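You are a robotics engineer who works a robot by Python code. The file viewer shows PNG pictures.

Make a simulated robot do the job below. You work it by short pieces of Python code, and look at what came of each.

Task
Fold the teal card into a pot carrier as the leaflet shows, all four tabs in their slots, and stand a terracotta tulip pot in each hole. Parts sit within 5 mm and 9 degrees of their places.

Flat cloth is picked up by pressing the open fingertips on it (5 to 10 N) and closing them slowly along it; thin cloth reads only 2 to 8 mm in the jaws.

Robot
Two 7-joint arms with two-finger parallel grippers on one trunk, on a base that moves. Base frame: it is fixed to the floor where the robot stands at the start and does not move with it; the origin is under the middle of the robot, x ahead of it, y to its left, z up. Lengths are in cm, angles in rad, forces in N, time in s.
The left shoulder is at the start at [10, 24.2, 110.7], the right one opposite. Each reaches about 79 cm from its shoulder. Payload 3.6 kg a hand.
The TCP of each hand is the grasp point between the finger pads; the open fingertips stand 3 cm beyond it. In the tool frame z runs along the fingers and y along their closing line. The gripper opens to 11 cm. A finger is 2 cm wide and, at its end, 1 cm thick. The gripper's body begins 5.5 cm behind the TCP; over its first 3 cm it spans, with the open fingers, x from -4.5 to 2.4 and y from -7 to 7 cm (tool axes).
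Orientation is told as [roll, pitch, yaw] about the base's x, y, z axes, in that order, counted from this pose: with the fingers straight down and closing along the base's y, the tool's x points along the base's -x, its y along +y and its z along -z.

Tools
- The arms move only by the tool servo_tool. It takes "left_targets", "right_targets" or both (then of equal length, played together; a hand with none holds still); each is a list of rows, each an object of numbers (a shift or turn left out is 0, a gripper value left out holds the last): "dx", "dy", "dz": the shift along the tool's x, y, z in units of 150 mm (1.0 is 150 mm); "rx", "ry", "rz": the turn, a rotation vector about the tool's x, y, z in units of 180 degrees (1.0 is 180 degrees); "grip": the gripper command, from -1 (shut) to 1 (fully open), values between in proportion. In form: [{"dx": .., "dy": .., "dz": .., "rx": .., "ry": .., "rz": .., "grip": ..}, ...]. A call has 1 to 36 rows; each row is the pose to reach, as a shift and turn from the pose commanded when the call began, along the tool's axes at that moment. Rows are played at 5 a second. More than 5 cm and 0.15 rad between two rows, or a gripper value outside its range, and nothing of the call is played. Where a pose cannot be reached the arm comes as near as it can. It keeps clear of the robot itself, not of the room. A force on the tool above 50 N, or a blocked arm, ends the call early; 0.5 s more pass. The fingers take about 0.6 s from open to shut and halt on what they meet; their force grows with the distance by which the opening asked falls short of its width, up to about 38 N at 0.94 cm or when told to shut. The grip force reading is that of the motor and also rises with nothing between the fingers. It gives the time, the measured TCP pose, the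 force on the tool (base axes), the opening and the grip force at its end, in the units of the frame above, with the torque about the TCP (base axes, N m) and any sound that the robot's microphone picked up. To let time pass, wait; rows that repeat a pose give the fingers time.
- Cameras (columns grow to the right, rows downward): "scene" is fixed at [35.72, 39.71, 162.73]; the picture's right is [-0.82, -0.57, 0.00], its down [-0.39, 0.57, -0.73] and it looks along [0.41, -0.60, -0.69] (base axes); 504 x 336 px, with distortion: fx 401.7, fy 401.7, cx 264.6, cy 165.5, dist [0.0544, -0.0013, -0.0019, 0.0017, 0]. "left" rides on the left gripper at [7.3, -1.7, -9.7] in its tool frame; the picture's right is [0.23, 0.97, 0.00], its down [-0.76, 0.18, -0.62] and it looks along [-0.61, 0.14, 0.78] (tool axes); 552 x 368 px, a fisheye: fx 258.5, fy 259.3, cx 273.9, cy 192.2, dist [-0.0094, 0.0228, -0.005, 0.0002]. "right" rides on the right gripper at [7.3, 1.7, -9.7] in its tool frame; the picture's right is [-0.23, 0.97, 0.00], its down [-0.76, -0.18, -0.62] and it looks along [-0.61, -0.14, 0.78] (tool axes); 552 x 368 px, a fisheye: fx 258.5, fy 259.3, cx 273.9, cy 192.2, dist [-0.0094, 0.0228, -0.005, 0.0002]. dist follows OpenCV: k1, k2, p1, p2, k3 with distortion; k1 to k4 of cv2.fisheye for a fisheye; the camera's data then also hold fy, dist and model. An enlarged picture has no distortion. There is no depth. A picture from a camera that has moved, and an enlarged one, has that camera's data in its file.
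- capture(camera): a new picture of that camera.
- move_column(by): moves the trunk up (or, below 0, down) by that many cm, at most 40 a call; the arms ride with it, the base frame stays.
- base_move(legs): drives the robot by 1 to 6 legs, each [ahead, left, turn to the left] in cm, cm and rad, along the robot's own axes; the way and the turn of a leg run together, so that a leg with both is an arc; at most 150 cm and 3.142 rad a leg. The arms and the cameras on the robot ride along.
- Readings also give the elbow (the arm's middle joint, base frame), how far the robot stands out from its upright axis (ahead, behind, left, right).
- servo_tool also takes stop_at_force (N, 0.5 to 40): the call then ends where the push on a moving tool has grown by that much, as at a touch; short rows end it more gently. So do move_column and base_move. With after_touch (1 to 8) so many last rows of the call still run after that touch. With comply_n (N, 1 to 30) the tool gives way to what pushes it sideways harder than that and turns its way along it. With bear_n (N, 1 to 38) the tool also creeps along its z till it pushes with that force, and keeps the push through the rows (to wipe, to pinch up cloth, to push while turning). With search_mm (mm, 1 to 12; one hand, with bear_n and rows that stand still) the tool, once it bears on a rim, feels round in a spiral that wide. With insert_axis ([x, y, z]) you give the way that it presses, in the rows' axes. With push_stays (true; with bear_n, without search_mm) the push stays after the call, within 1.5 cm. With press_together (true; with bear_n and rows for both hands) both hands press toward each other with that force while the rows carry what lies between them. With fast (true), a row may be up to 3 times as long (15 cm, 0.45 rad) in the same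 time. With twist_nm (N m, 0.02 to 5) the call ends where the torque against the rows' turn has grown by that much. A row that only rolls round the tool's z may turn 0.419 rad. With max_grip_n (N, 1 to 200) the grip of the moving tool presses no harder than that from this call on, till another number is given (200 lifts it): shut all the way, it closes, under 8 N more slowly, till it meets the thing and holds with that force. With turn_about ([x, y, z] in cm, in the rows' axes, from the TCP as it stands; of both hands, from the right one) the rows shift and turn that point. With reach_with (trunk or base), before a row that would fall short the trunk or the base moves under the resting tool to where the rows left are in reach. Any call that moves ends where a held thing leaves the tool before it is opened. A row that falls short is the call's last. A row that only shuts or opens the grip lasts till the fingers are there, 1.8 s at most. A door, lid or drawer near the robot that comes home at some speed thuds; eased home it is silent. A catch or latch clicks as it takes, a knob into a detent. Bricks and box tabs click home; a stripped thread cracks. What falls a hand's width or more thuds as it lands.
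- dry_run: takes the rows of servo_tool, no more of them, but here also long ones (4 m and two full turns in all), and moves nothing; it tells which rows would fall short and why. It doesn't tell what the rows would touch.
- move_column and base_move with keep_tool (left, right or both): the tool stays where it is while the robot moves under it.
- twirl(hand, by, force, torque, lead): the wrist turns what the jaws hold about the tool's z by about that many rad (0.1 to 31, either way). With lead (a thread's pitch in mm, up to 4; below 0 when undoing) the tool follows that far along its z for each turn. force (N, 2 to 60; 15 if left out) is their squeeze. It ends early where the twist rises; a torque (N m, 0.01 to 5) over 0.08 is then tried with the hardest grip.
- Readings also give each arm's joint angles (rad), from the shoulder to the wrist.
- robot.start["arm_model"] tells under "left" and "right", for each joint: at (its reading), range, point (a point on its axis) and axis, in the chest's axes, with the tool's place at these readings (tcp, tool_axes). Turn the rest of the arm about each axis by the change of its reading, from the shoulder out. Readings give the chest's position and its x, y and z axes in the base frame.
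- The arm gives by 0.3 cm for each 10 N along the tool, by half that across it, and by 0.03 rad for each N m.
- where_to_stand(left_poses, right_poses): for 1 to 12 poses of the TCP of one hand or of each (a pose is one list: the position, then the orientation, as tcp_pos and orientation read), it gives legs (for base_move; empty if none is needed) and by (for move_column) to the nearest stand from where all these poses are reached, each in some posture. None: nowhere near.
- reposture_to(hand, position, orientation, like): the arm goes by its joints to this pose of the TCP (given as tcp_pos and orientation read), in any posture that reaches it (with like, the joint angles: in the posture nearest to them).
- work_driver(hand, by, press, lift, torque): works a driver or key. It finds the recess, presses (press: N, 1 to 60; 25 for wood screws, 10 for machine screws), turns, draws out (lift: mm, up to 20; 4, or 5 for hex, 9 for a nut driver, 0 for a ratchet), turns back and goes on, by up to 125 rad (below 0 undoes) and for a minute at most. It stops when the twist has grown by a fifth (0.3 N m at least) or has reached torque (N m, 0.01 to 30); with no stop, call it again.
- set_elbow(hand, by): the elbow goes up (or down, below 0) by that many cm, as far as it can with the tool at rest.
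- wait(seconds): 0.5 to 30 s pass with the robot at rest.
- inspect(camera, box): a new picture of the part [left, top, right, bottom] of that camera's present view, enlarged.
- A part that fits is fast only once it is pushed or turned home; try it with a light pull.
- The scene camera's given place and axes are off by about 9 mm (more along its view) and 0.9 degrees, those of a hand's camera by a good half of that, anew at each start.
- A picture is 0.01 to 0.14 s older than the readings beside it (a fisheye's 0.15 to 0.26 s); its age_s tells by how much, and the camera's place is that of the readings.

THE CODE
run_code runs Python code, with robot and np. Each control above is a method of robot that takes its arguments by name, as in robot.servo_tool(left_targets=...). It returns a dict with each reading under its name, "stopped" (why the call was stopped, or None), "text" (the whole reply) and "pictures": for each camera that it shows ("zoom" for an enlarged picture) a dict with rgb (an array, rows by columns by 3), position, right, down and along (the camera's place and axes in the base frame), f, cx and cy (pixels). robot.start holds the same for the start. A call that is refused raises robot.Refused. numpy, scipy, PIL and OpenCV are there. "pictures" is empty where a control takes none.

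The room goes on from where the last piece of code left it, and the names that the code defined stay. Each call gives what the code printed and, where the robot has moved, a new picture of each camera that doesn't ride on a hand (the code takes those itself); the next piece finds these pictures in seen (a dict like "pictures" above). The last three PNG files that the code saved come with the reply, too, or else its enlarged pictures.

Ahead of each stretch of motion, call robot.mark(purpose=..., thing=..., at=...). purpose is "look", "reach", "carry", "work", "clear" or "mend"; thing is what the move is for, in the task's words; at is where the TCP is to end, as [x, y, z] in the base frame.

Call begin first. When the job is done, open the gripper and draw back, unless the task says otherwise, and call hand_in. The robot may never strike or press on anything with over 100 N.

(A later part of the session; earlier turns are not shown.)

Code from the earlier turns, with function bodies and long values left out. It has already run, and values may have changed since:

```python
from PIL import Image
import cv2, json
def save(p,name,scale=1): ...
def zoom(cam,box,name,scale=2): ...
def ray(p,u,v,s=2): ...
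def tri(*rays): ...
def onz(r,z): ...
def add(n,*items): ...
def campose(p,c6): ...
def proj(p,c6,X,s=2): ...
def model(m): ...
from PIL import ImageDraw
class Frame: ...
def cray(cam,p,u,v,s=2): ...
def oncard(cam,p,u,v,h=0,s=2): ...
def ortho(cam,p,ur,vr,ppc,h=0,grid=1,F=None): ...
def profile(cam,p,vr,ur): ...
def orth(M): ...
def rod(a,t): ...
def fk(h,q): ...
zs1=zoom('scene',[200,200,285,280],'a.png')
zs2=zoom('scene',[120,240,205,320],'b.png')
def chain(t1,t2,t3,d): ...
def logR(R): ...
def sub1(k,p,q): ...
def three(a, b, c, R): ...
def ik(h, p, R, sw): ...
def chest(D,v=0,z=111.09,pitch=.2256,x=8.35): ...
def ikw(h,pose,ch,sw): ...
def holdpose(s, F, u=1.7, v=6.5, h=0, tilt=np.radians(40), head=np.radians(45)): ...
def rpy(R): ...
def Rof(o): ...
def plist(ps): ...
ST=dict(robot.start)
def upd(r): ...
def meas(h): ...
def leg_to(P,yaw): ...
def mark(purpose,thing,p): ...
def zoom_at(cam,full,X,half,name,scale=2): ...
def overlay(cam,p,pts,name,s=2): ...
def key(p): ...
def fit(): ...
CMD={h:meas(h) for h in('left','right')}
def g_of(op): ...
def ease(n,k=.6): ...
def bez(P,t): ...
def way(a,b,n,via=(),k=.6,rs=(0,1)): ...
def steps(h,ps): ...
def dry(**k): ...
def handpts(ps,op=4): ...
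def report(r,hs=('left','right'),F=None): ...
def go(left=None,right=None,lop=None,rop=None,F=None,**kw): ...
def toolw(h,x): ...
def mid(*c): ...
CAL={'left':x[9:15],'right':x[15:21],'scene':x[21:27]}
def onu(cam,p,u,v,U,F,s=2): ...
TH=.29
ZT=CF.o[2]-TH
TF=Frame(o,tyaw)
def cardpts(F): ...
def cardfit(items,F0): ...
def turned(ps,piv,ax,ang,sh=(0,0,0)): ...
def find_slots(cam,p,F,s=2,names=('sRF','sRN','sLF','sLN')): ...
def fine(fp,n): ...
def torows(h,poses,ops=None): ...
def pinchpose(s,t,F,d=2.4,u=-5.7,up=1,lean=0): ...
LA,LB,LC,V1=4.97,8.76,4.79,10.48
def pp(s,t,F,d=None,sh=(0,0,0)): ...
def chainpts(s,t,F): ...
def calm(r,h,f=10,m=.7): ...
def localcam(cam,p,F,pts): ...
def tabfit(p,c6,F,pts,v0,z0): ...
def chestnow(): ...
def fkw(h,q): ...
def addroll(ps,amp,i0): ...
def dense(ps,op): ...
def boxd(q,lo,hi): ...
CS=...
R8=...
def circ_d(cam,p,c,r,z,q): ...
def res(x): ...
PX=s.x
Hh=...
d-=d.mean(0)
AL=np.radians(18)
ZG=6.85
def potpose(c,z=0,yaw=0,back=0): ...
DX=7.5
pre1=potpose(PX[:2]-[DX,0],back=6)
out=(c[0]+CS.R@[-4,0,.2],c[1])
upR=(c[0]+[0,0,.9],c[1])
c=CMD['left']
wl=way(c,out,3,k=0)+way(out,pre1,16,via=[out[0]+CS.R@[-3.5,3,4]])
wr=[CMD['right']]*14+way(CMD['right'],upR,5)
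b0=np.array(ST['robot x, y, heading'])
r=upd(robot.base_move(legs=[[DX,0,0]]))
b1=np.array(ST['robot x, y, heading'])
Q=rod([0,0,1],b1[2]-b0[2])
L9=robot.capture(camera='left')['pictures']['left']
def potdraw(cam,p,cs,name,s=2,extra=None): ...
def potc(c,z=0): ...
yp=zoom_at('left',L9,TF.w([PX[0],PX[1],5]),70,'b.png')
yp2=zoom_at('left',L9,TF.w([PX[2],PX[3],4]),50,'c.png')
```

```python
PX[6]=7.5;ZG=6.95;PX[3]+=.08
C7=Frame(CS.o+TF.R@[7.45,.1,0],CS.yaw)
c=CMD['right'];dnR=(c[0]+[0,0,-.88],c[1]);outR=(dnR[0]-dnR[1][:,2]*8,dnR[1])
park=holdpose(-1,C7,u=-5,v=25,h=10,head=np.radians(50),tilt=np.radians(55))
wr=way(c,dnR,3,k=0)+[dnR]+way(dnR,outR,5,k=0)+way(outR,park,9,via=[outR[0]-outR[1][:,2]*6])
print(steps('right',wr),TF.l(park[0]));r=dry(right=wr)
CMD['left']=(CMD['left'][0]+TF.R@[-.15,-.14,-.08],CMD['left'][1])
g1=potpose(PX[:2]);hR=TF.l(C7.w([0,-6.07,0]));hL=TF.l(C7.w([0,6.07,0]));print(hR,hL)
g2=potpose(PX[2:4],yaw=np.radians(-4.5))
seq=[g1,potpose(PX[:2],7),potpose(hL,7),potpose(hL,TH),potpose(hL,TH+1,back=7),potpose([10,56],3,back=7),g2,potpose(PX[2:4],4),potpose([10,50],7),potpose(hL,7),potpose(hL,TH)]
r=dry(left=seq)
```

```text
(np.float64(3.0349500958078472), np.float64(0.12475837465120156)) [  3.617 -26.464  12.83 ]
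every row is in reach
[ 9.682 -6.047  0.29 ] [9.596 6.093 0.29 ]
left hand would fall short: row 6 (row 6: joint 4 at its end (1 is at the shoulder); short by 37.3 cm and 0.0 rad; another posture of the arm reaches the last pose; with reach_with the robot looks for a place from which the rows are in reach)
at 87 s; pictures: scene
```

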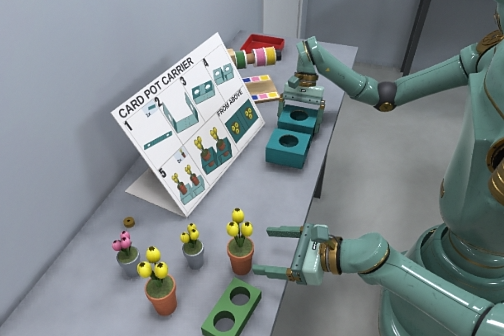

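```python
mark('carry','pot carrier',dnR[0])
r=go(right=wr[:4],rop=[None,None,None,None])
if r['right_ft_force'][2]>-.2 or True:
    wr_=[dnR,dnR]+wr[4:]
    wl=[CMD['left']]*6+way(CMD['left'],g1,10)
    mark('clear','pot carrier',park[0])
    r=go(wl,wr_,[8.5]*6+list(np.linspace(8.5,7.5,10)),11)
yp=zoom('left',[200,115,350,265],'b.png');potdraw('left',yp,potc(PX[:2]),'b.png')
R9=robot.capture(camera='right')['pictures']['right']
HZ=TH/2+LA+TH/2
def holes(F): return [(TF.l(F.w([0,s*6.07,0])),2.72,HZ) for s in(-1,1)]
potdraw('right',R9,holes(C7),'a.png')
ys=zoom('scene',[250,90,345,180],'c.png');potdraw('scene',ys,holes(C7),'c.png')
```

```text
stopped: None t 88.3 {"right joints allow a turn about the tool's z of": [6.283, 0.0]}
left pos [ 3.053 43.065  9.114] err [ 0.164 -0.146  0.057] rot [ 3. -2. -1.] F [-0.362 -0.83  -0.6  ] M [ 0.026 -0.018  0.01 ] op 8.44 gf 0.1 q [1.878, 1.691, -2.005, 2.241, 0.094, -0.649, -1.396]
right pos [10.028 -7.07   3.234] err [ 0.045 -0.146  0.103] rot [ 5.  3. -2.] F [-0.191  0.059 -1.2  ] M [-0.044 -0.007 -0.02 ] op 10.32 gf 15.1 q [1.061, 0.01, -0.293, 1.41, 1.857, -2.669, -3.0]
stopped: None t 92.4 {"left joints allow a turn about the tool's z of": [1.92, -4.363], "right joints allow a turn about the tool's z of": [6.109, -0.524]}
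left pos [ 8.898 43.21   7.514] err [0.069 0.041 0.132] rot [ 1. -1. -3.] F [ 0.794 -0.141 -1.1  ] M [ 0.019 -0.006 -0.02 ] op 7.45 gf 0.1 q [1.85, 1.484, -2.014, 2.033, 0.021, -0.635, -1.251]
right pos [  3.435 -26.373  13.024] err [-0.182  0.091  0.194] rot [6. 0. 1.] F [ 0.073 -0.441  0.3  ] M [-0.013 -0.007  0.   ] op 11.0 gf 0.1 q [0.707, 0.333, 0.305, 2.082, 2.042, -2.396, -2.695]
at 92 s; pictures: scene, b.png, a.png, c.png
```

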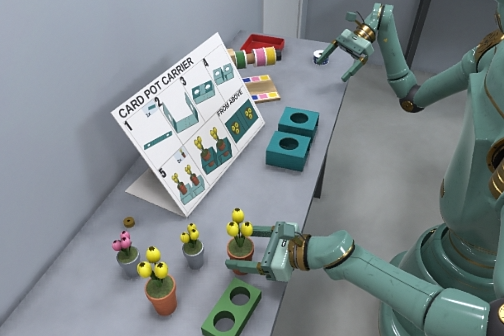

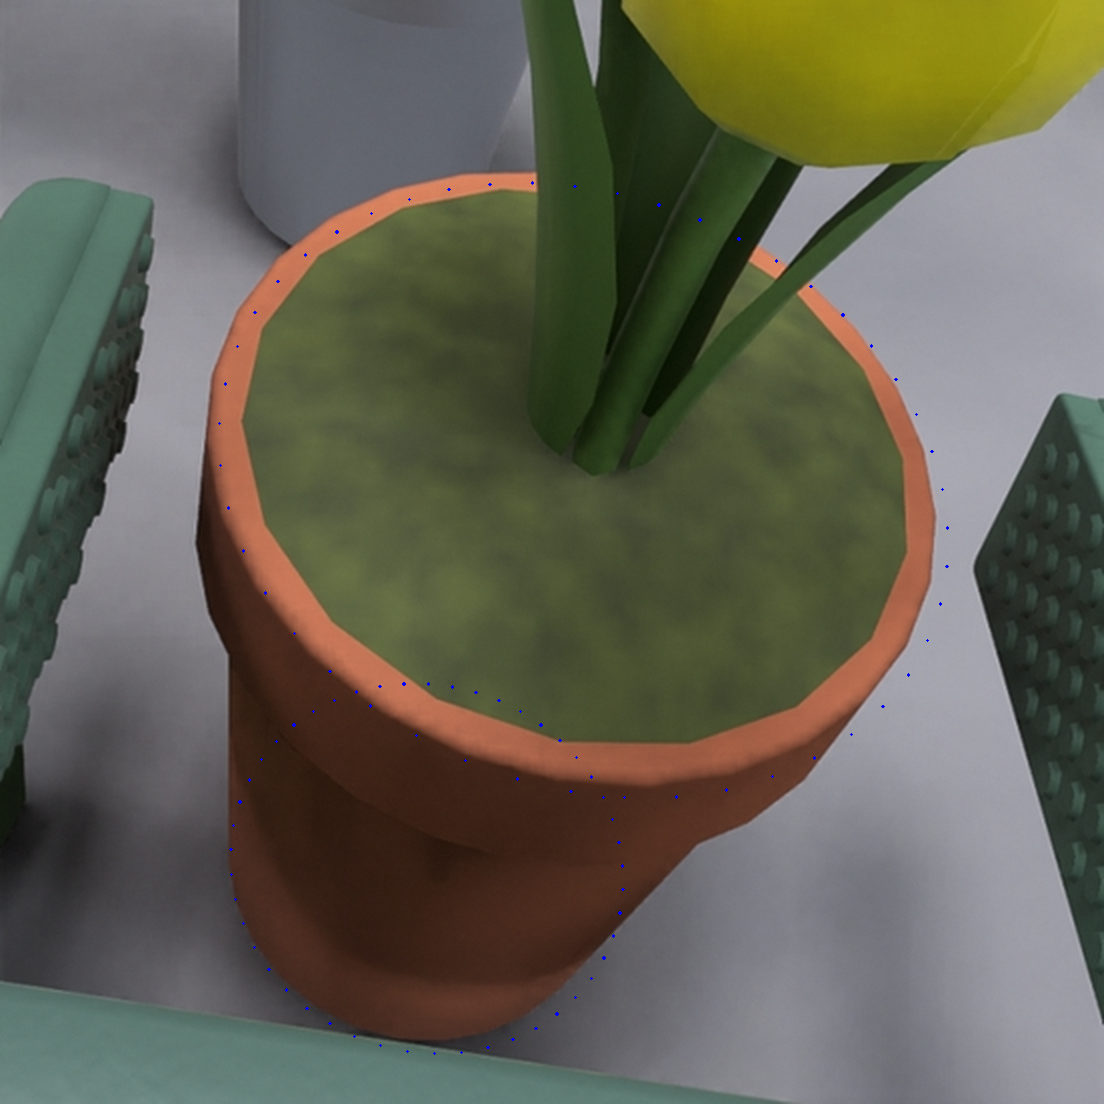

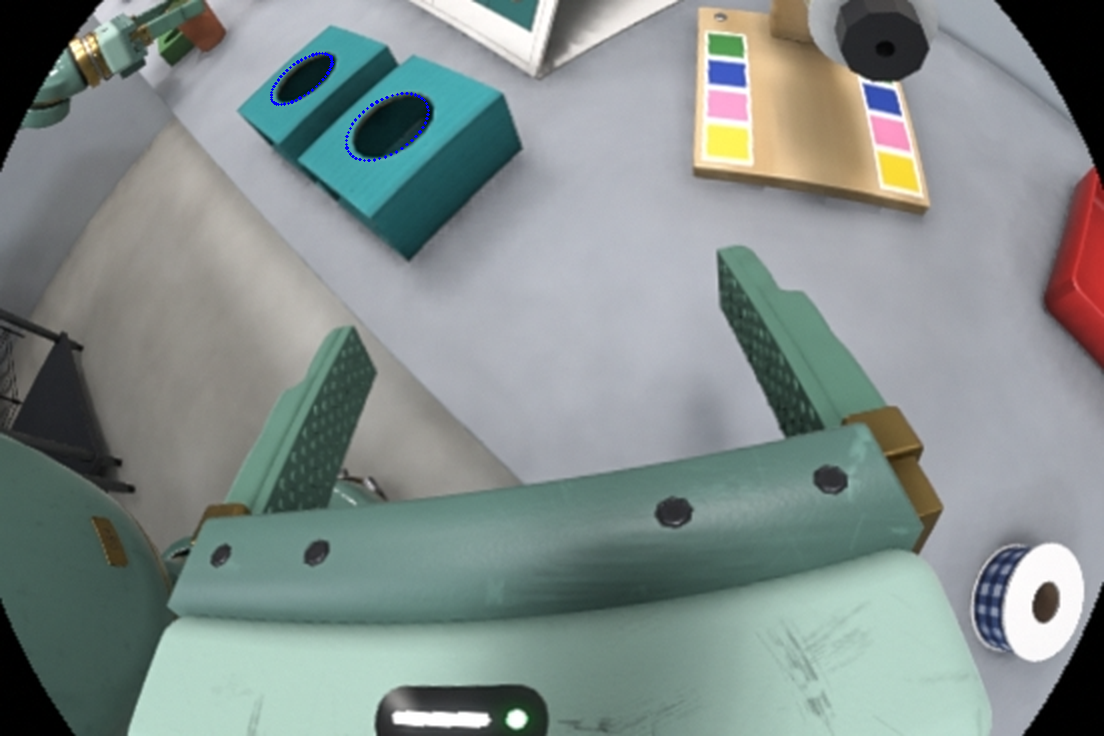

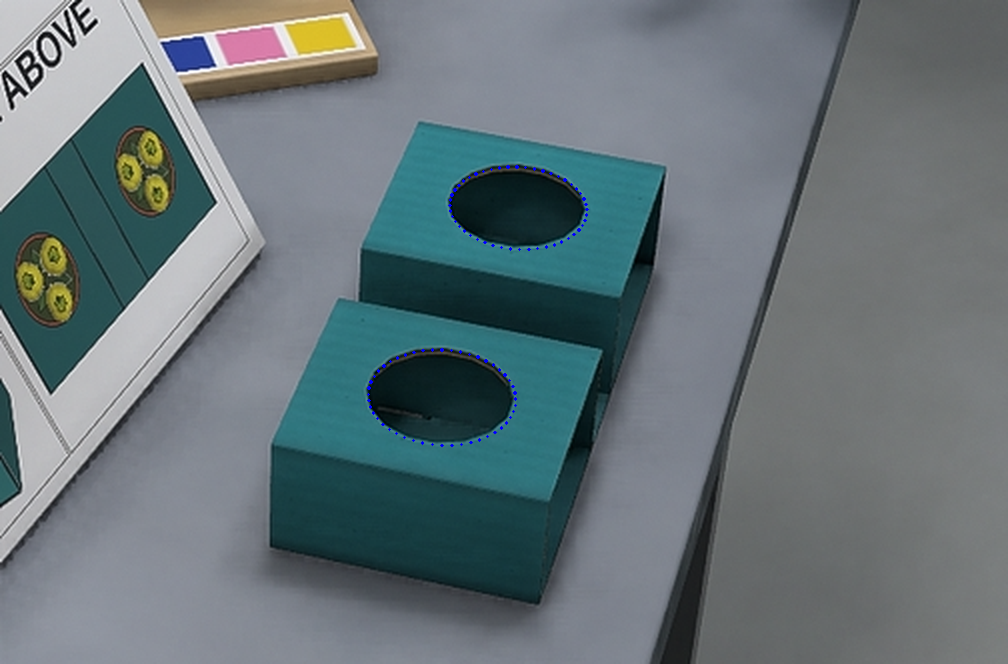

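```python
c=CMD['left']
mark('reach','terracotta tulip pot',c[0])
r=go(left=[c],lop=[0],max_grip_n=18)
if 5.0<r['left_opening']<6.0:
    hR=hR+[.05,-.1,0];hL=hL+[.05,-.1,0]
    over=potpose(hR,6.3)
    ps=way(c,over,22,via=[c[0]+[0,0,11],over[0]+TF.R@[0,3,3.5]],k=.75)
    print(steps('left',ps),[ (round(TF.l(p[0])[1]),round(p[0][2]-c[0][2],1)) for p in ps])
    r=dry(left=ps)
    if 'every row is in reach' in r['text']:
        mark('carry','terracotta tulip pot',potpose(hR,TH)[0])
        r=go(left=ps)
        L10=robot.capture(camera='left')['pictures']['left'];potdraw('left',L10,holes(C7)+potc(hR,6.3),'a.png')
        yr=zoom_at('right',R9,TF.w([hR[0],hR[1],7]),45,'b.png');potdraw('right',yr,holes(C7)+potc(hR,6.3),'b.png')
        ys=zoom('scene',[268,88,333,138],'c.png');potdraw('scene',ys,holes(C7)+potc(hR,6.3),'c.png')
```

```text
stopped: None t 94.1 {'left_mean force': [-0.14, 0.13, 0.04], 'right_mean force': [-0.16, 0.05, -0.06], "left joints allow a turn about the tool's z of": [1.92, -4.363]}
left pos [ 8.879 43.216  7.474] err [0.05  0.047 0.092] rot [ 2. -1. -3.] F [0.244 0.448 0.2  ] M [0.034 0.042 0.   ] op 5.49 gf 18.6 q [1.847, 1.484, -2.011, 2.035, 0.016, -0.635, -1.248]
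right pos [  3.463 -26.351  13.024] err [-0.154  0.113  0.194] rot [6. 0. 1.] F [-0.273 -0.543 -0.4  ] M [-0.015 -0.016  0.   ] op 11.0 gf 0.0 q [0.709, 0.335, 0.305, 2.08, 2.044, -2.396, -2.695]
(np.float64(4.471371403747017), np.float64(9.205389229085524e-20)) [(43, np.float64(0.5)), (43, np.float64(1.3)), (42, np.float64(2.2)), (42, np.float64(3.2)), (40, np.float64(4.3)), (38, np.float64(5.3)), (35, np.float64(6.3)), (32, np.float64(7.1)), (28, np.float64(7.8)), (24, np.float64(8.3)), (20, np.float64(8.6)), (15, np.float64(8.7)), (11, np.float64(8.7)), (7, np.float64(8.6)), (3, np.float64(8.4)), (0, np.float64(8.1)), (-2, np.float64(7.7)), (-4, np.float64(7.4)), (-5, np.float64(7.0)), (-6, np.float64(6.7)), (-6, np.float64(6.5)), (-6, np.float64(6.3))]
every row is in reach
stopped: None t 99.4 {"left joints allow a turn about the tool's z of": [2.618, -4.363]}
left pos [ 8.488 -6.059 13.554] err [ 0.087  0.089 -0.128] rot [ 2. -2. -3.] F [ 1.074  0.086 -0.9  ] M [-0.02   0.038  0.01 ] op 5.49 gf 18.7 q [1.81, 0.017, -1.747, 1.768, 1.023, -2.075, -0.648]
right pos [  3.476 -26.376  13.004] err [-0.141  0.088  0.174] rot [6. 1. 2.] F [ 1.472  0.695 -0.5  ] M [ 0.001 -0.032 -0.01 ] op 11.0 gf 0.1 q [0.709, 0.333, 0.305, 2.08, 2.042, -2.396, -2.697]
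at 99 s; pictures: scene, a.png, b.png, c.png
```

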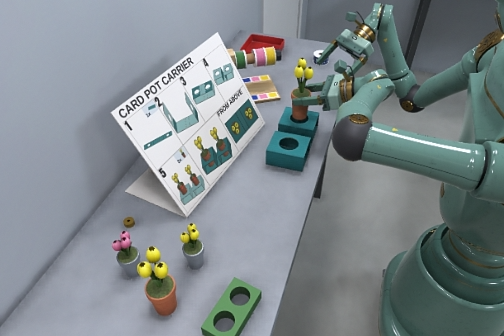

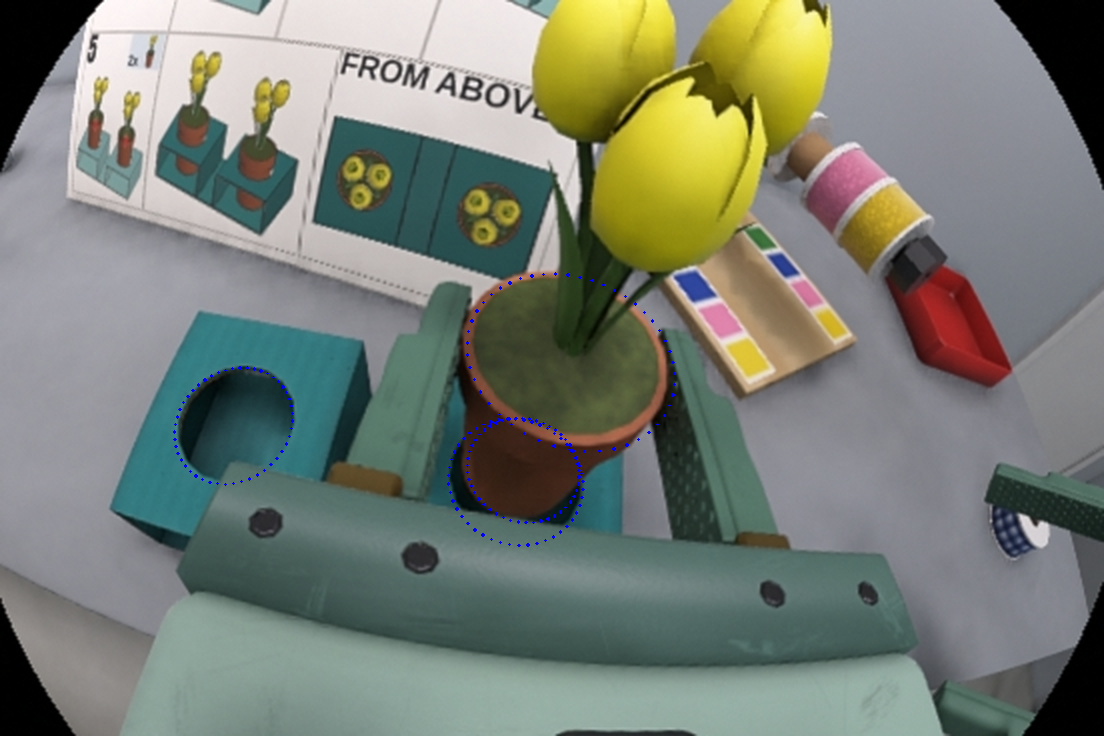

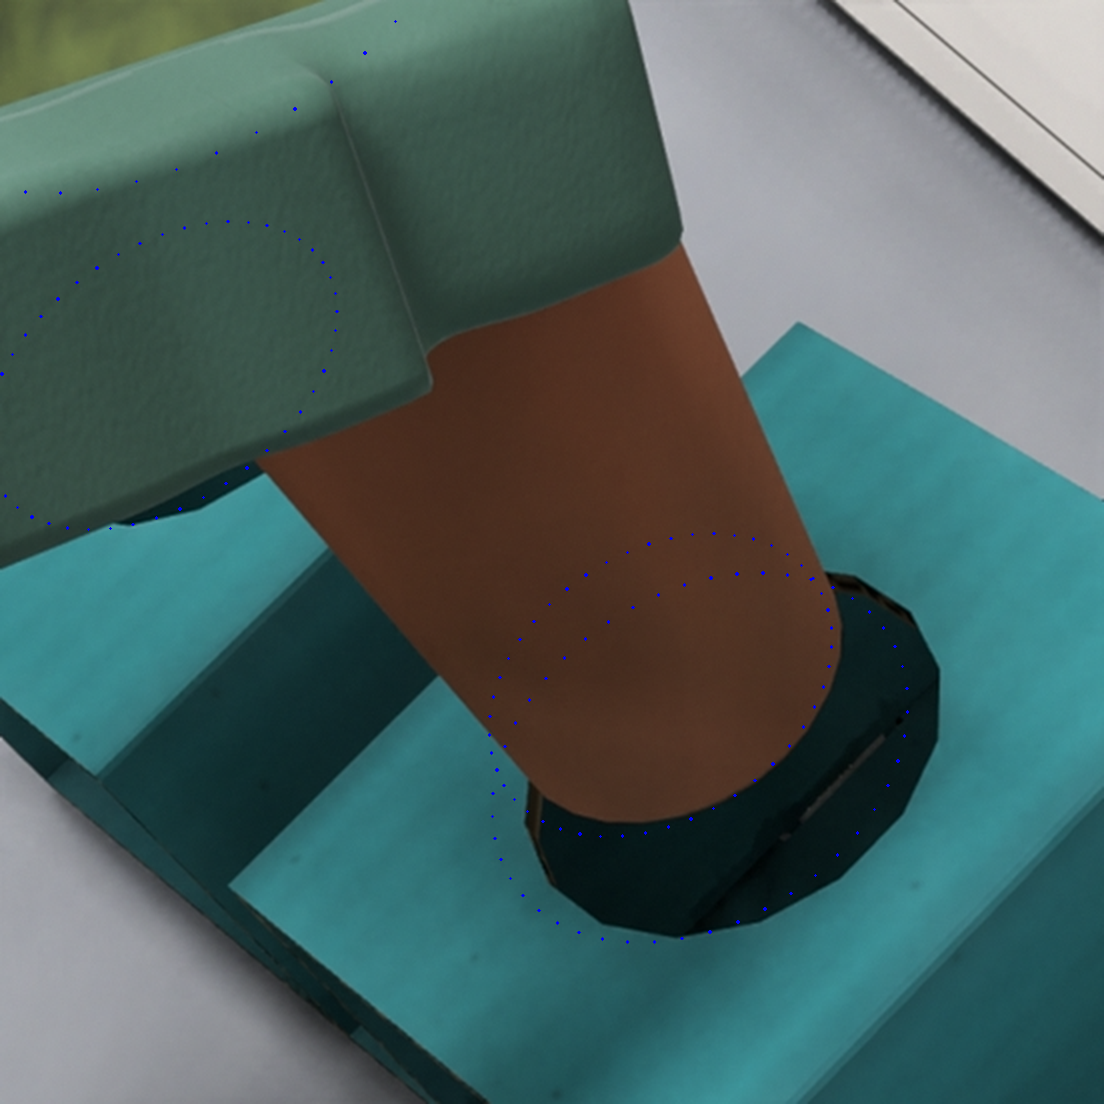

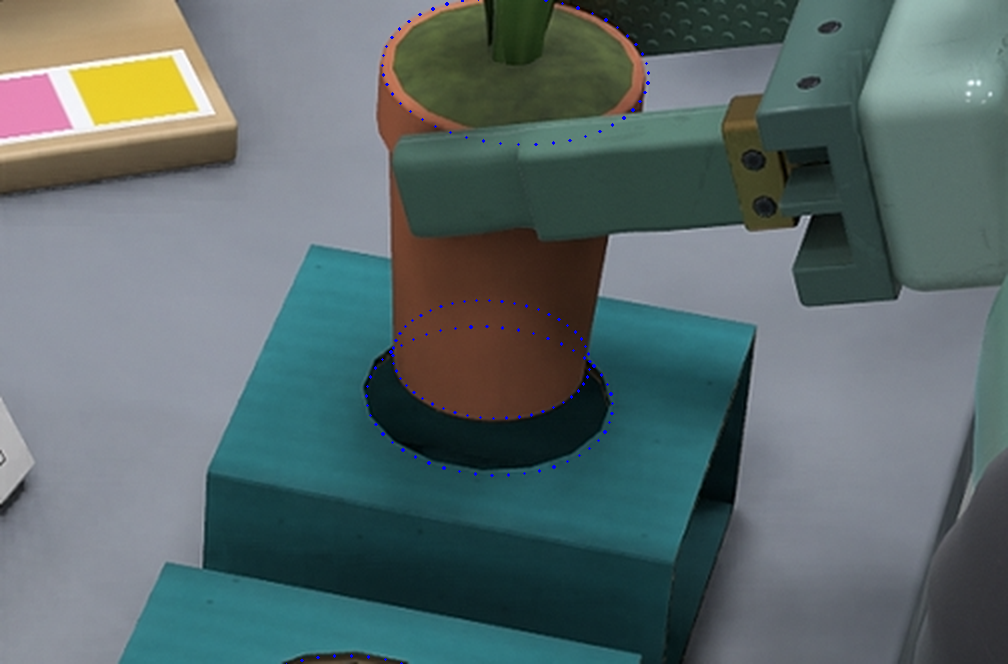

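```python
hR=hR+[.03,-.1,0]
a=potpose(hR,5.4);b=potpose(hR,.8);c_=potpose(hR,-.1)
mark('carry','terracotta tulip pot',potpose(hR,TH)[0])
r=go(left=[a]+way(a,b,8,k=0)+way(b,c_,6,k=0),stop_at_force=3.5)
yr=zoom_at('right',R9,TF.w([hR[0],hR[1],4]),60,'b.png')
ys=zoom('scene',[268,92,333,142],'c.png');potdraw('scene',ys,potc(hR,TH),'c.png')
```

```text
stopped: stopped in row 15 (left hand): the force on the tool changed by as much as was asked; the commanded pose now lies on the row's line, as far along as the tool got t 103.3 {"left joints allow a turn about the tool's z of": [2.793, -4.363], 'stopped in row 15 (left hand)': "the force on the tool changed by as much as was asked; the commanded pose now lies on the row's line, as far along as the tool got"}
left pos [ 8.583 -6.36   7.784] err [0. 0. 0.] rot [0. 0. 0.] F [ 0.096 -0.03  -1.1  ] M [-0.006 -0.019 -0.04 ] op 5.49 gf 18.0 q [1.726, -0.01, -1.854, 1.709, 0.908, -2.021, -0.59]
right pos [  3.463 -26.382  13.004] err [-0.154  0.082  0.174] rot [6. 1. 2.] F [-0.102  0.346  0.2  ] M [ 0.016 -0.015  0.   ] op 11.0 gf 0.0 q [0.709, 0.335, 0.305, 2.082, 2.044, -2.396, -2.695]
at 103 s; pictures: scene, b.png, c.png
```

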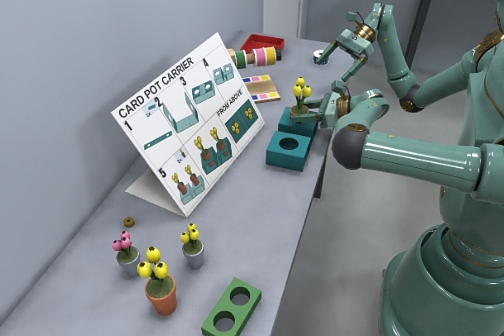

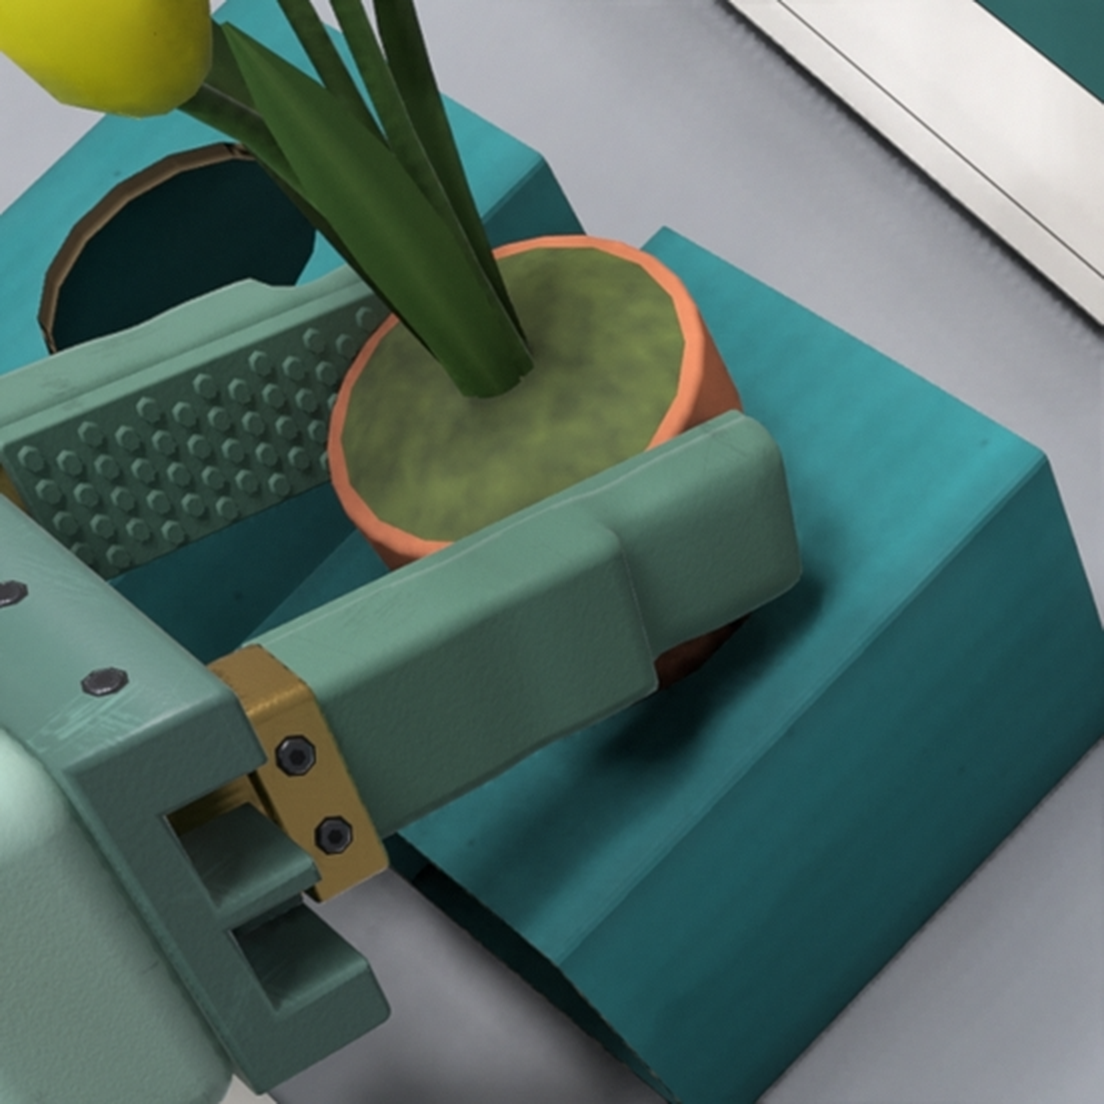

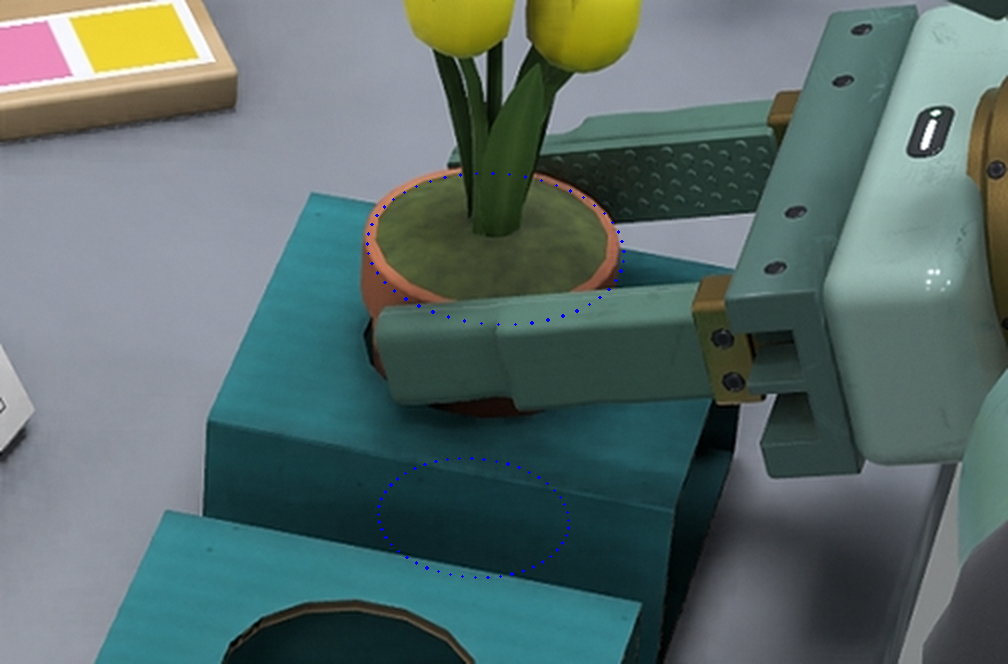

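```python
c=(CMD['left'][0]+[0,0,-.08],CMD['left'][1])
out=(c[0]-c[1][:,2]*5.8,c[1])
g2=potpose(PX[2:4],yaw=np.radians(-4.5));pre2=potpose(PX[2:4],yaw=np.radians(-4.5),back=5)
ps=[c,c]+way(c,out,4,k=0)+way(out,pre2,20,via=[out[0]+TF.R@[-1,8,0],TF.w([6,30,9.3]),TF.w([4,57.5,10.3])],k=.35)+way(pre2,g2,5,k=0)
ops=[None,7.6]+[7.6]*4+[8]*20+[8,8,7.8,7.6,7.5]
print(steps('left',ps),len(ps))
def cyl(q,c,r,h): return np.hypot(np.maximum(0,np.hypot(q[:,0]-c[0],q[:,1]-c[1])-r),np.maximum(0,q[:,2]-h)).min()
cl=[]
for p_,op in zip(ps[2:],ops[2:]):
    q=TF.l(dense(p_,op))
    cl.append([cyl(q,hR,2.95,17.6),cyl(q,[20,45.5],2.4,14),cyl(q,[32,51.2],2.4,14),cyl(q,PX[2:4],2.95,17.4),boxd(q,[3.7,47.7,0],[12.5,60.6,2.9]),boxd(C7.l(dense(p_,op)),[-5.17,-10.6,-.3],[5.17,10.6,5])])
print(np.array(cl).T.round(1))
r=dry(left=ps)
```

```text
(np.float64(5.171452179439117), np.float64(0.004298813206582973)) 31
[[ 0.7  0.8  1.3  2.2  1.7  0.9  0.8  1.7  4.3  8.  12.3 17.  22.  27.1 32.  36.5 40.7 44.3 47.4 49.8 51.6 52.7 53.2 53.3 53.2 53.2 53.2 53.2 53.2]
 [45.3 45.6 46.  46.3 45.  43.3 41.1 38.3 34.9 31.1 26.8 22.4 17.9 13.8 10.3  8.2  7.6  7.4  6.1  5.3  4.8  4.5  4.   3.4  3.2  3.   3.1  3.2  3.3]
 [54.3 54.9 55.4 56.  54.8 53.2 51.1 48.5 45.4 41.9 38.1 34.2 30.3 26.7 23.6 21.2 19.6 18.6 17.8 17.1 15.7 14.3 12.8 11.3 10.4  9.4  8.5  7.5  6.6]
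 [55.5 55.8 56.1 56.4 55.1 53.4 51.1 48.3 44.9 41.  36.7 32.  27.3 22.6 18.1 14.1 10.7  8.2  6.5  5.5  4.5  3.7  2.9  2.   1.5  1.2  1.   0.9  0.8]
 [47.2 47.3 47.5 47.7 46.5 44.7 42.4 39.5 36.  32.  27.5 22.7 17.8 13.   8.7  5.9  4.9  4.7  4.3  4.   3.9  3.8  3.6  3.4  3.1  2.8  2.5  2.2  2. ]
 [ 1.   1.4  1.9  2.3  2.3  2.3  2.3  2.3  2.3  2.3  2.3  3.8  8.4 13.4 18.  22.5 26.7 30.4 33.5 35.9 37.7 38.9 39.5 39.5 39.5 39.4 39.3 39.2 39.1]]
every row is in reach
at 103 s; pictures: scene
```

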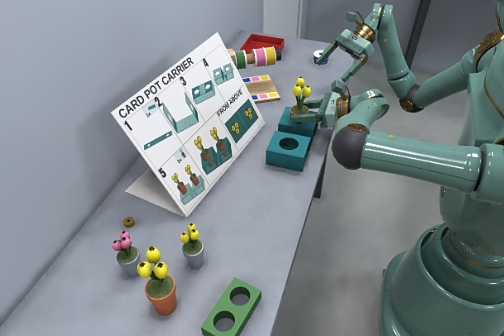

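```python
out=(c[0]+TF.R@[-6.2,0,1.3],c[1])
ps0=[c,c]+way(c,out,4,k=.3)
ps=way(out,pre2,23,via=[out[0]+TF.R@[-1,9,0],TF.w([6.5,30,9.2]),TF.w([4,57.5,10.3])],k=.35)+way(pre2,g2,5,k=0)
print(steps('left',ps0+ps));r=dry(left=ps0+ps)
if 'every row is in reach' in r['text']:
    mark('clear','terracotta tulip pot',out[0])
    r=go(left=ps0,lop=[None]+[7.6]*5)
    mark('reach','terracotta tulip pot',g2[0])
    r=go(left=ps,lop=7.6)
    yp=zoom('left',[200,115,350,265],'b.png');potdraw('left',yp,potc(PX[2:4]),'b.png')
    yr=zoom_at('right',R9,C7.w([0,-2,4]),80,'a.png')
    ys=zoom('scene',[250,90,345,180],'c.png');potdraw('scene',ys,holes(C7)[1:]+potc(hR,TH)[1:],'c.png')
```

```text
(np.float64(4.452662149520729), np.float64(0.0037426201206736402))
every row is in reach
stopped: None t 105.1 {"left joints allow a turn about the tool's z of": [2.967, -4.189]}
left pos [ 2.201 -6.381  8.834] err [-0.182 -0.021 -0.17 ] rot [ 0.  2. -0.] F [ 0.059  0.191 -0.1  ] M [-0.048  0.015  0.   ] op 7.59 gf 0.1 q [1.63, -0.014, -1.759, 1.904, 1.072, -2.41, -0.417]
right pos [  3.476 -26.376  13.014] err [-0.141  0.088  0.184] rot [6. 0. 1.] F [ 0.155  0.161 -0.1  ] M [-0.026  0.018  0.   ] op 11.0 gf 0.1 q [0.709, 0.335, 0.305, 2.08, 2.044, -2.396, -2.695]
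stopped: None t 111.0 {"left joints allow a turn about the tool's z of": [2.269, -5.585]}
left pos [19.897 56.227  7.214] err [-0.348 -0.003 -0.168] rot [ 2. -1.  3.] F [ 0.389 -0.435  0.1  ] M [-0.032  0.031  0.03 ] op 7.59 gf 0.1 q [1.705, 1.21, -1.845, 1.157, 0.264, 0.161, -1.845]
right pos [  3.472 -26.354  13.014] err [-0.145  0.11   0.184] rot [ 3.  2. -0.] F [-0.705  0.428 -0.1  ] M [ 0.023 -0.028 -0.01 ] op 11.0 gf 0.1 q [0.709, 0.335, 0.305, 2.082, 2.044, -2.396, -2.695]
at 111 s; pictures: scene, b.png, a.png, c.png
```

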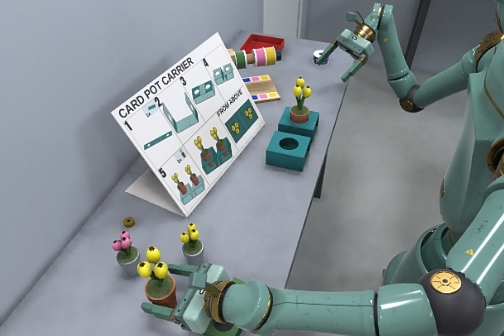

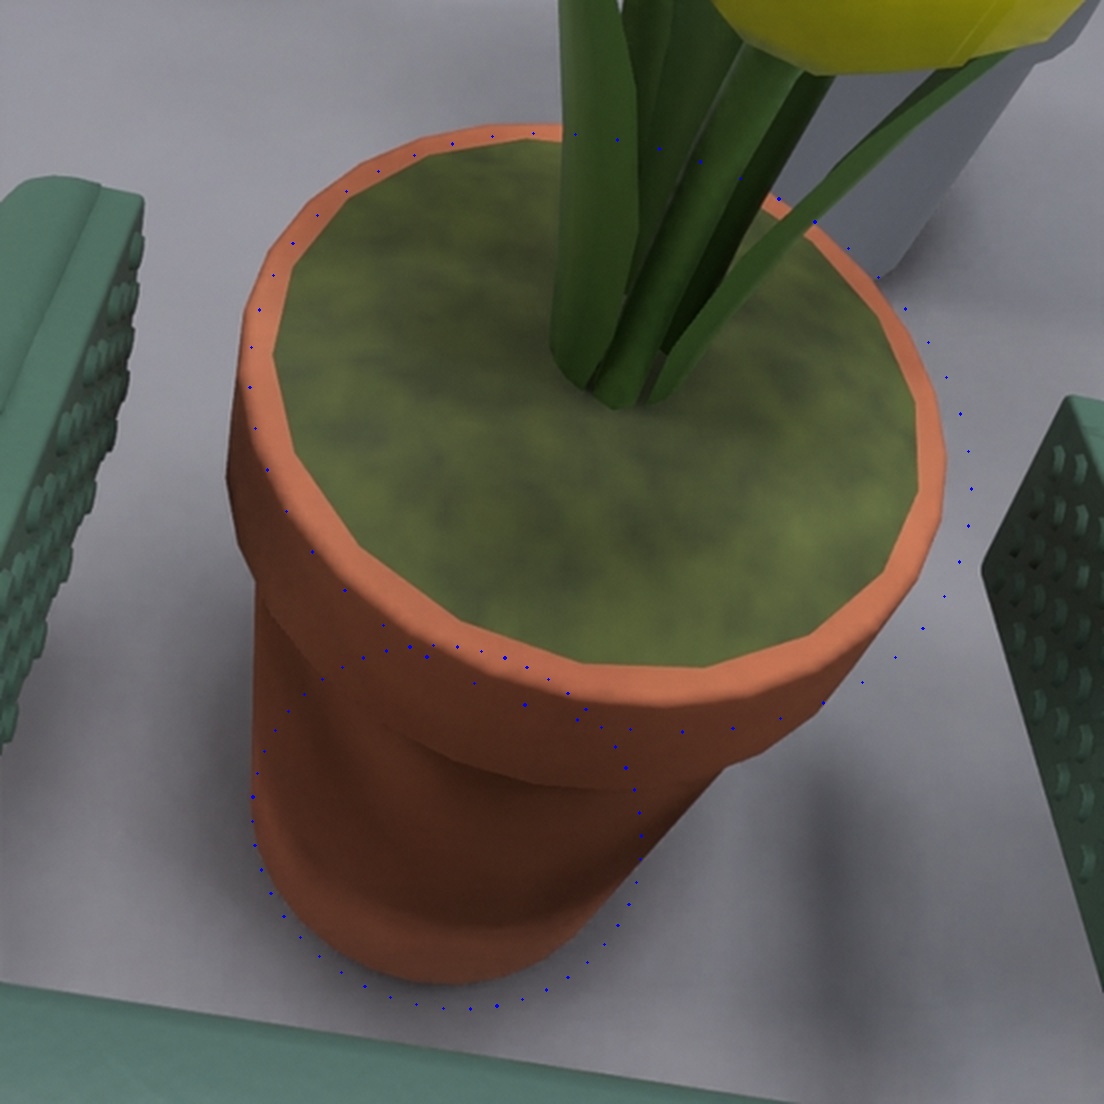

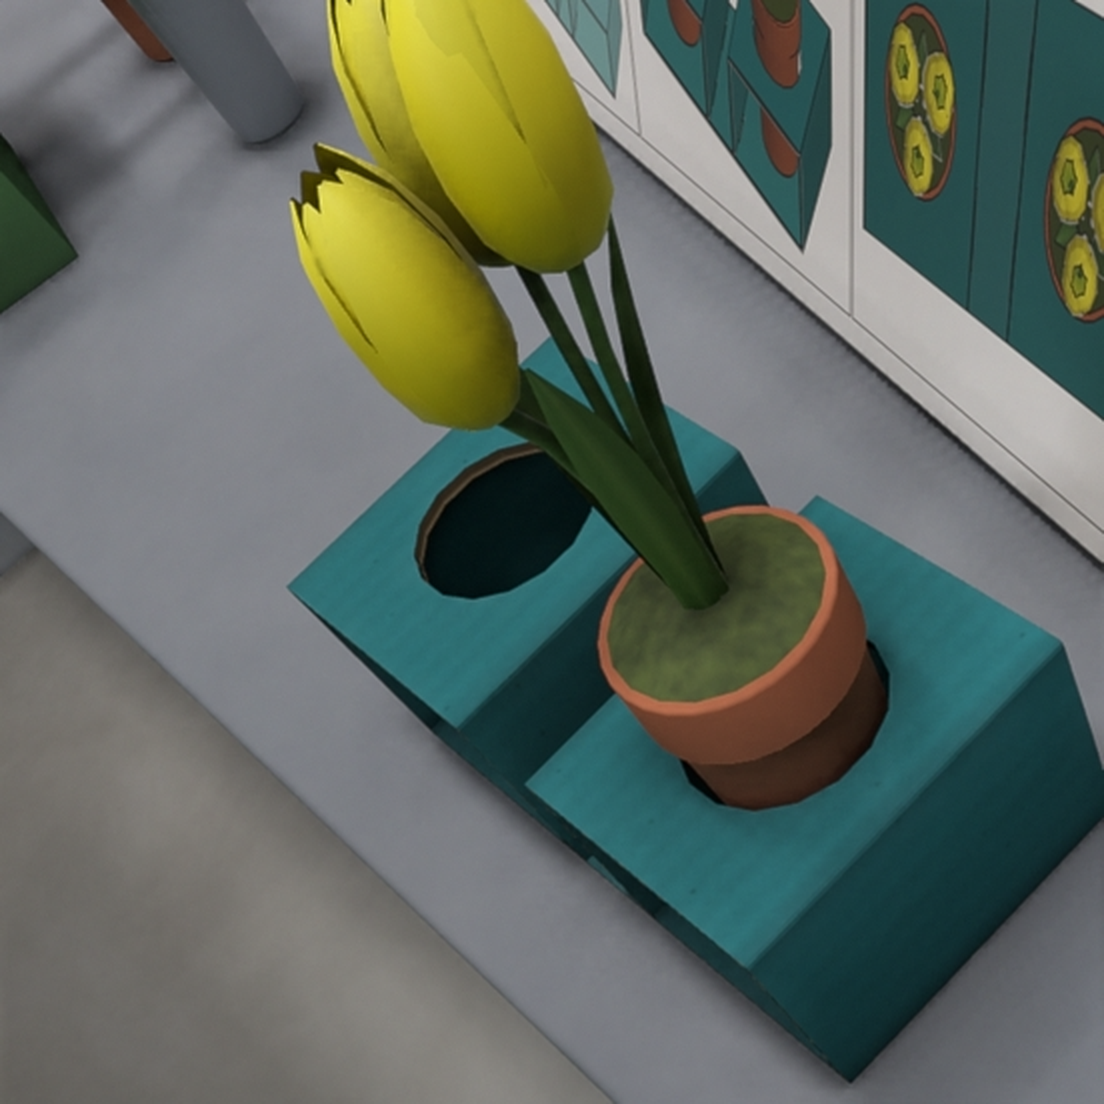

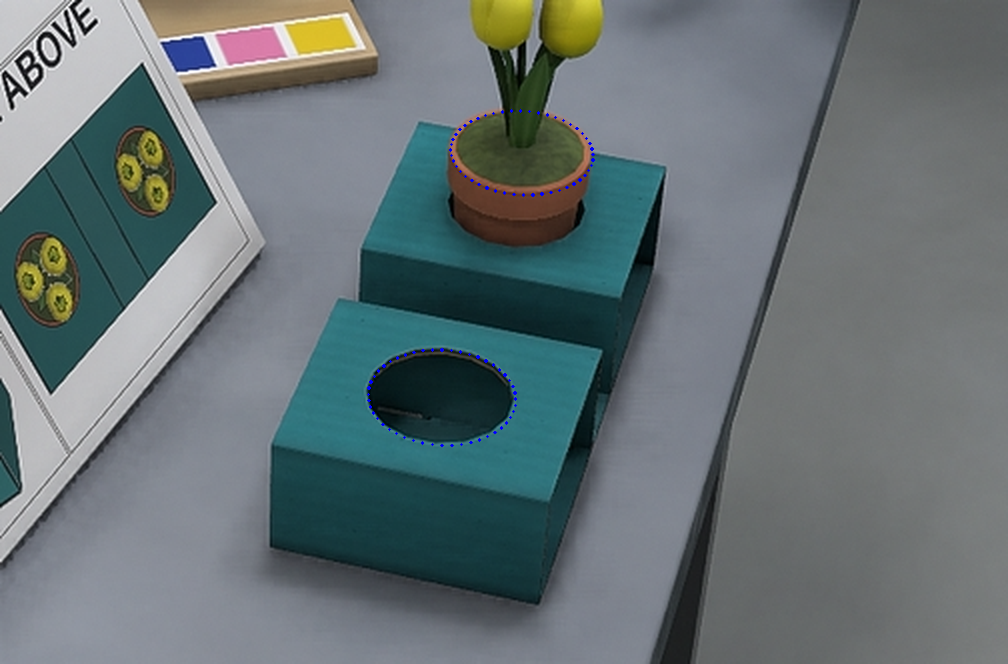

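```python
CMD['left']=(CMD['left'][0]+TF.R@[-.38,0,-.17],CMD['left'][1])
g2=potpose(PX[2:4]+[.12,0],yaw=np.radians(-4.5))
hL=hL+[.03,-.05,0]
over=potpose(hL,6.3)
ps=way(g2,over,24,via=[g2[0]+[0,0,7],g2[0]+TF.R@[-19,1,9],over[0]+TF.R@[-1,30,2.5],over[0]+TF.R@[0,2,2]],k=.6)
print(steps('left',ps))
print([(np.round(TF.l(p[0]+1.4*p[1][:,2])-[0,0,ZG],1).tolist()) for p in ps])
print('grey',min(min(cyl(TF.l(dense(p,5.5)),[20,45.5],2.4,14),np.linalg.norm(TF.l(p[0]+1.4*p[1][:,2])[:2]-[20,45.5])-5.3) for p in ps))
r=dry(left=[g2]+ps+[potpose(hL,TH),potpose(hL,TH,back=6.5)])
```

```text
(np.float64(4.595019447879828), np.float64(0.0042474223593455636))
[[21.6, 56.1, 0.7], [21.3, 56.1, 1.5], [20.8, 56.1, 2.4], [19.9, 56.0, 3.3], [18.7, 55.7, 4.2], [17.3, 55.1, 5.1], [15.7, 54.1, 5.9], [14.1, 52.7, 6.6], [12.6, 50.7, 7.1], [11.3, 48.0, 7.6], [10.2, 44.8, 7.9], [9.4, 41.0, 8.1], [9.0, 36.8, 8.3], [8.8, 32.3, 8.3], [8.7, 27.7, 8.2], [8.8, 23.3, 8.1], [9.0, 19.1, 8.0], [9.2, 15.4, 7.7], [9.4, 12.3, 7.5], [9.5, 9.8, 7.2], [9.6, 8.0, 7.0], [9.7, 6.9, 6.7], [9.7, 6.2, 6.5], [9.7, 5.9, 6.3]]
grey 2.8457328555428716
every row is in reach
at 111 s; pictures: scene
```

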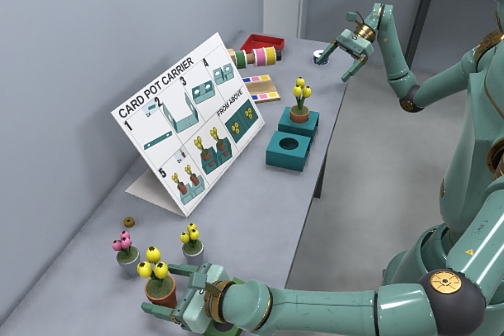

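```python
mark('reach','terracotta tulip pot',g2[0])
r=go(left=[g2,g2],lop=[7.2,0],max_grip_n=18)
if 5.0<r['left_opening']<6.0:
    mark('carry','terracotta tulip pot',potpose(hL,TH)[0])
    r=go(left=ps)
    yl=zoom('left',[200,150,340,285],'a.png');potdraw('left',yl,[(hL,2.72,HZ)]+potc(hL,6.3),'a.png')
    yr=zoom_at('right',R9,TF.w([hL[0],hL[1],7]),32,'b.png');potdraw('right',yr,[(hL,2.72,HZ)]+potc(hL,6.3),'b.png')
    ys=zoom('scene',[257,112,322,162],'c.png');potdraw('scene',ys,[(hL,2.72,HZ)]+potc(hL,6.3),'c.png')
```

```text
stopped: None t 112.7 {"left joints allow a turn about the tool's z of": [2.269, -5.585]}
left pos [20.465 56.302  7.514] err [0.1   0.072 0.132] rot [1. 3. 0.] F [ 0.455 -0.56   0.3  ] M [-0.023  0.028  0.   ] op 5.52 gf 18.5 q [1.735, 1.192, -1.885, 1.131, 0.25, 0.175, -1.819]
right pos [  3.475 -26.344  13.024] err [-0.142  0.12   0.194] rot [ 3.  2. -0.] F [-0.102  0.346 -0.1  ] M [ 0.001 -0.032  0.   ] op 11.0 gf 0.0 q [0.709, 0.335, 0.305, 2.08, 2.044, -2.396, -2.695]
stopped: None t 118.0 {"left joints allow a turn about the tool's z of": [2.793, -5.236]}
left pos [ 8.642  5.986 13.594] err [ 0.298  0.044 -0.088] rot [2. 3. 1.] F [ 0.428  0.705 -1.2  ] M [0.009 0.029 0.02 ] op 5.52 gf 17.8 q [1.936, 0.38, -1.881, 2.098, 0.96, -1.951, -0.623]
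right pos [  3.479 -26.366  13.014] err [-0.138  0.098  0.184] rot [ 5.  1. -0.] F [-0.543  0.273  0.4  ] M [-0.022 -0.004  0.04 ] op 11.0 gf 0.0 q [0.707, 0.335, 0.305, 2.08, 2.042, -2.396, -2.697]
at 118 s; pictures: scene, a.png, b.png, c.png
```

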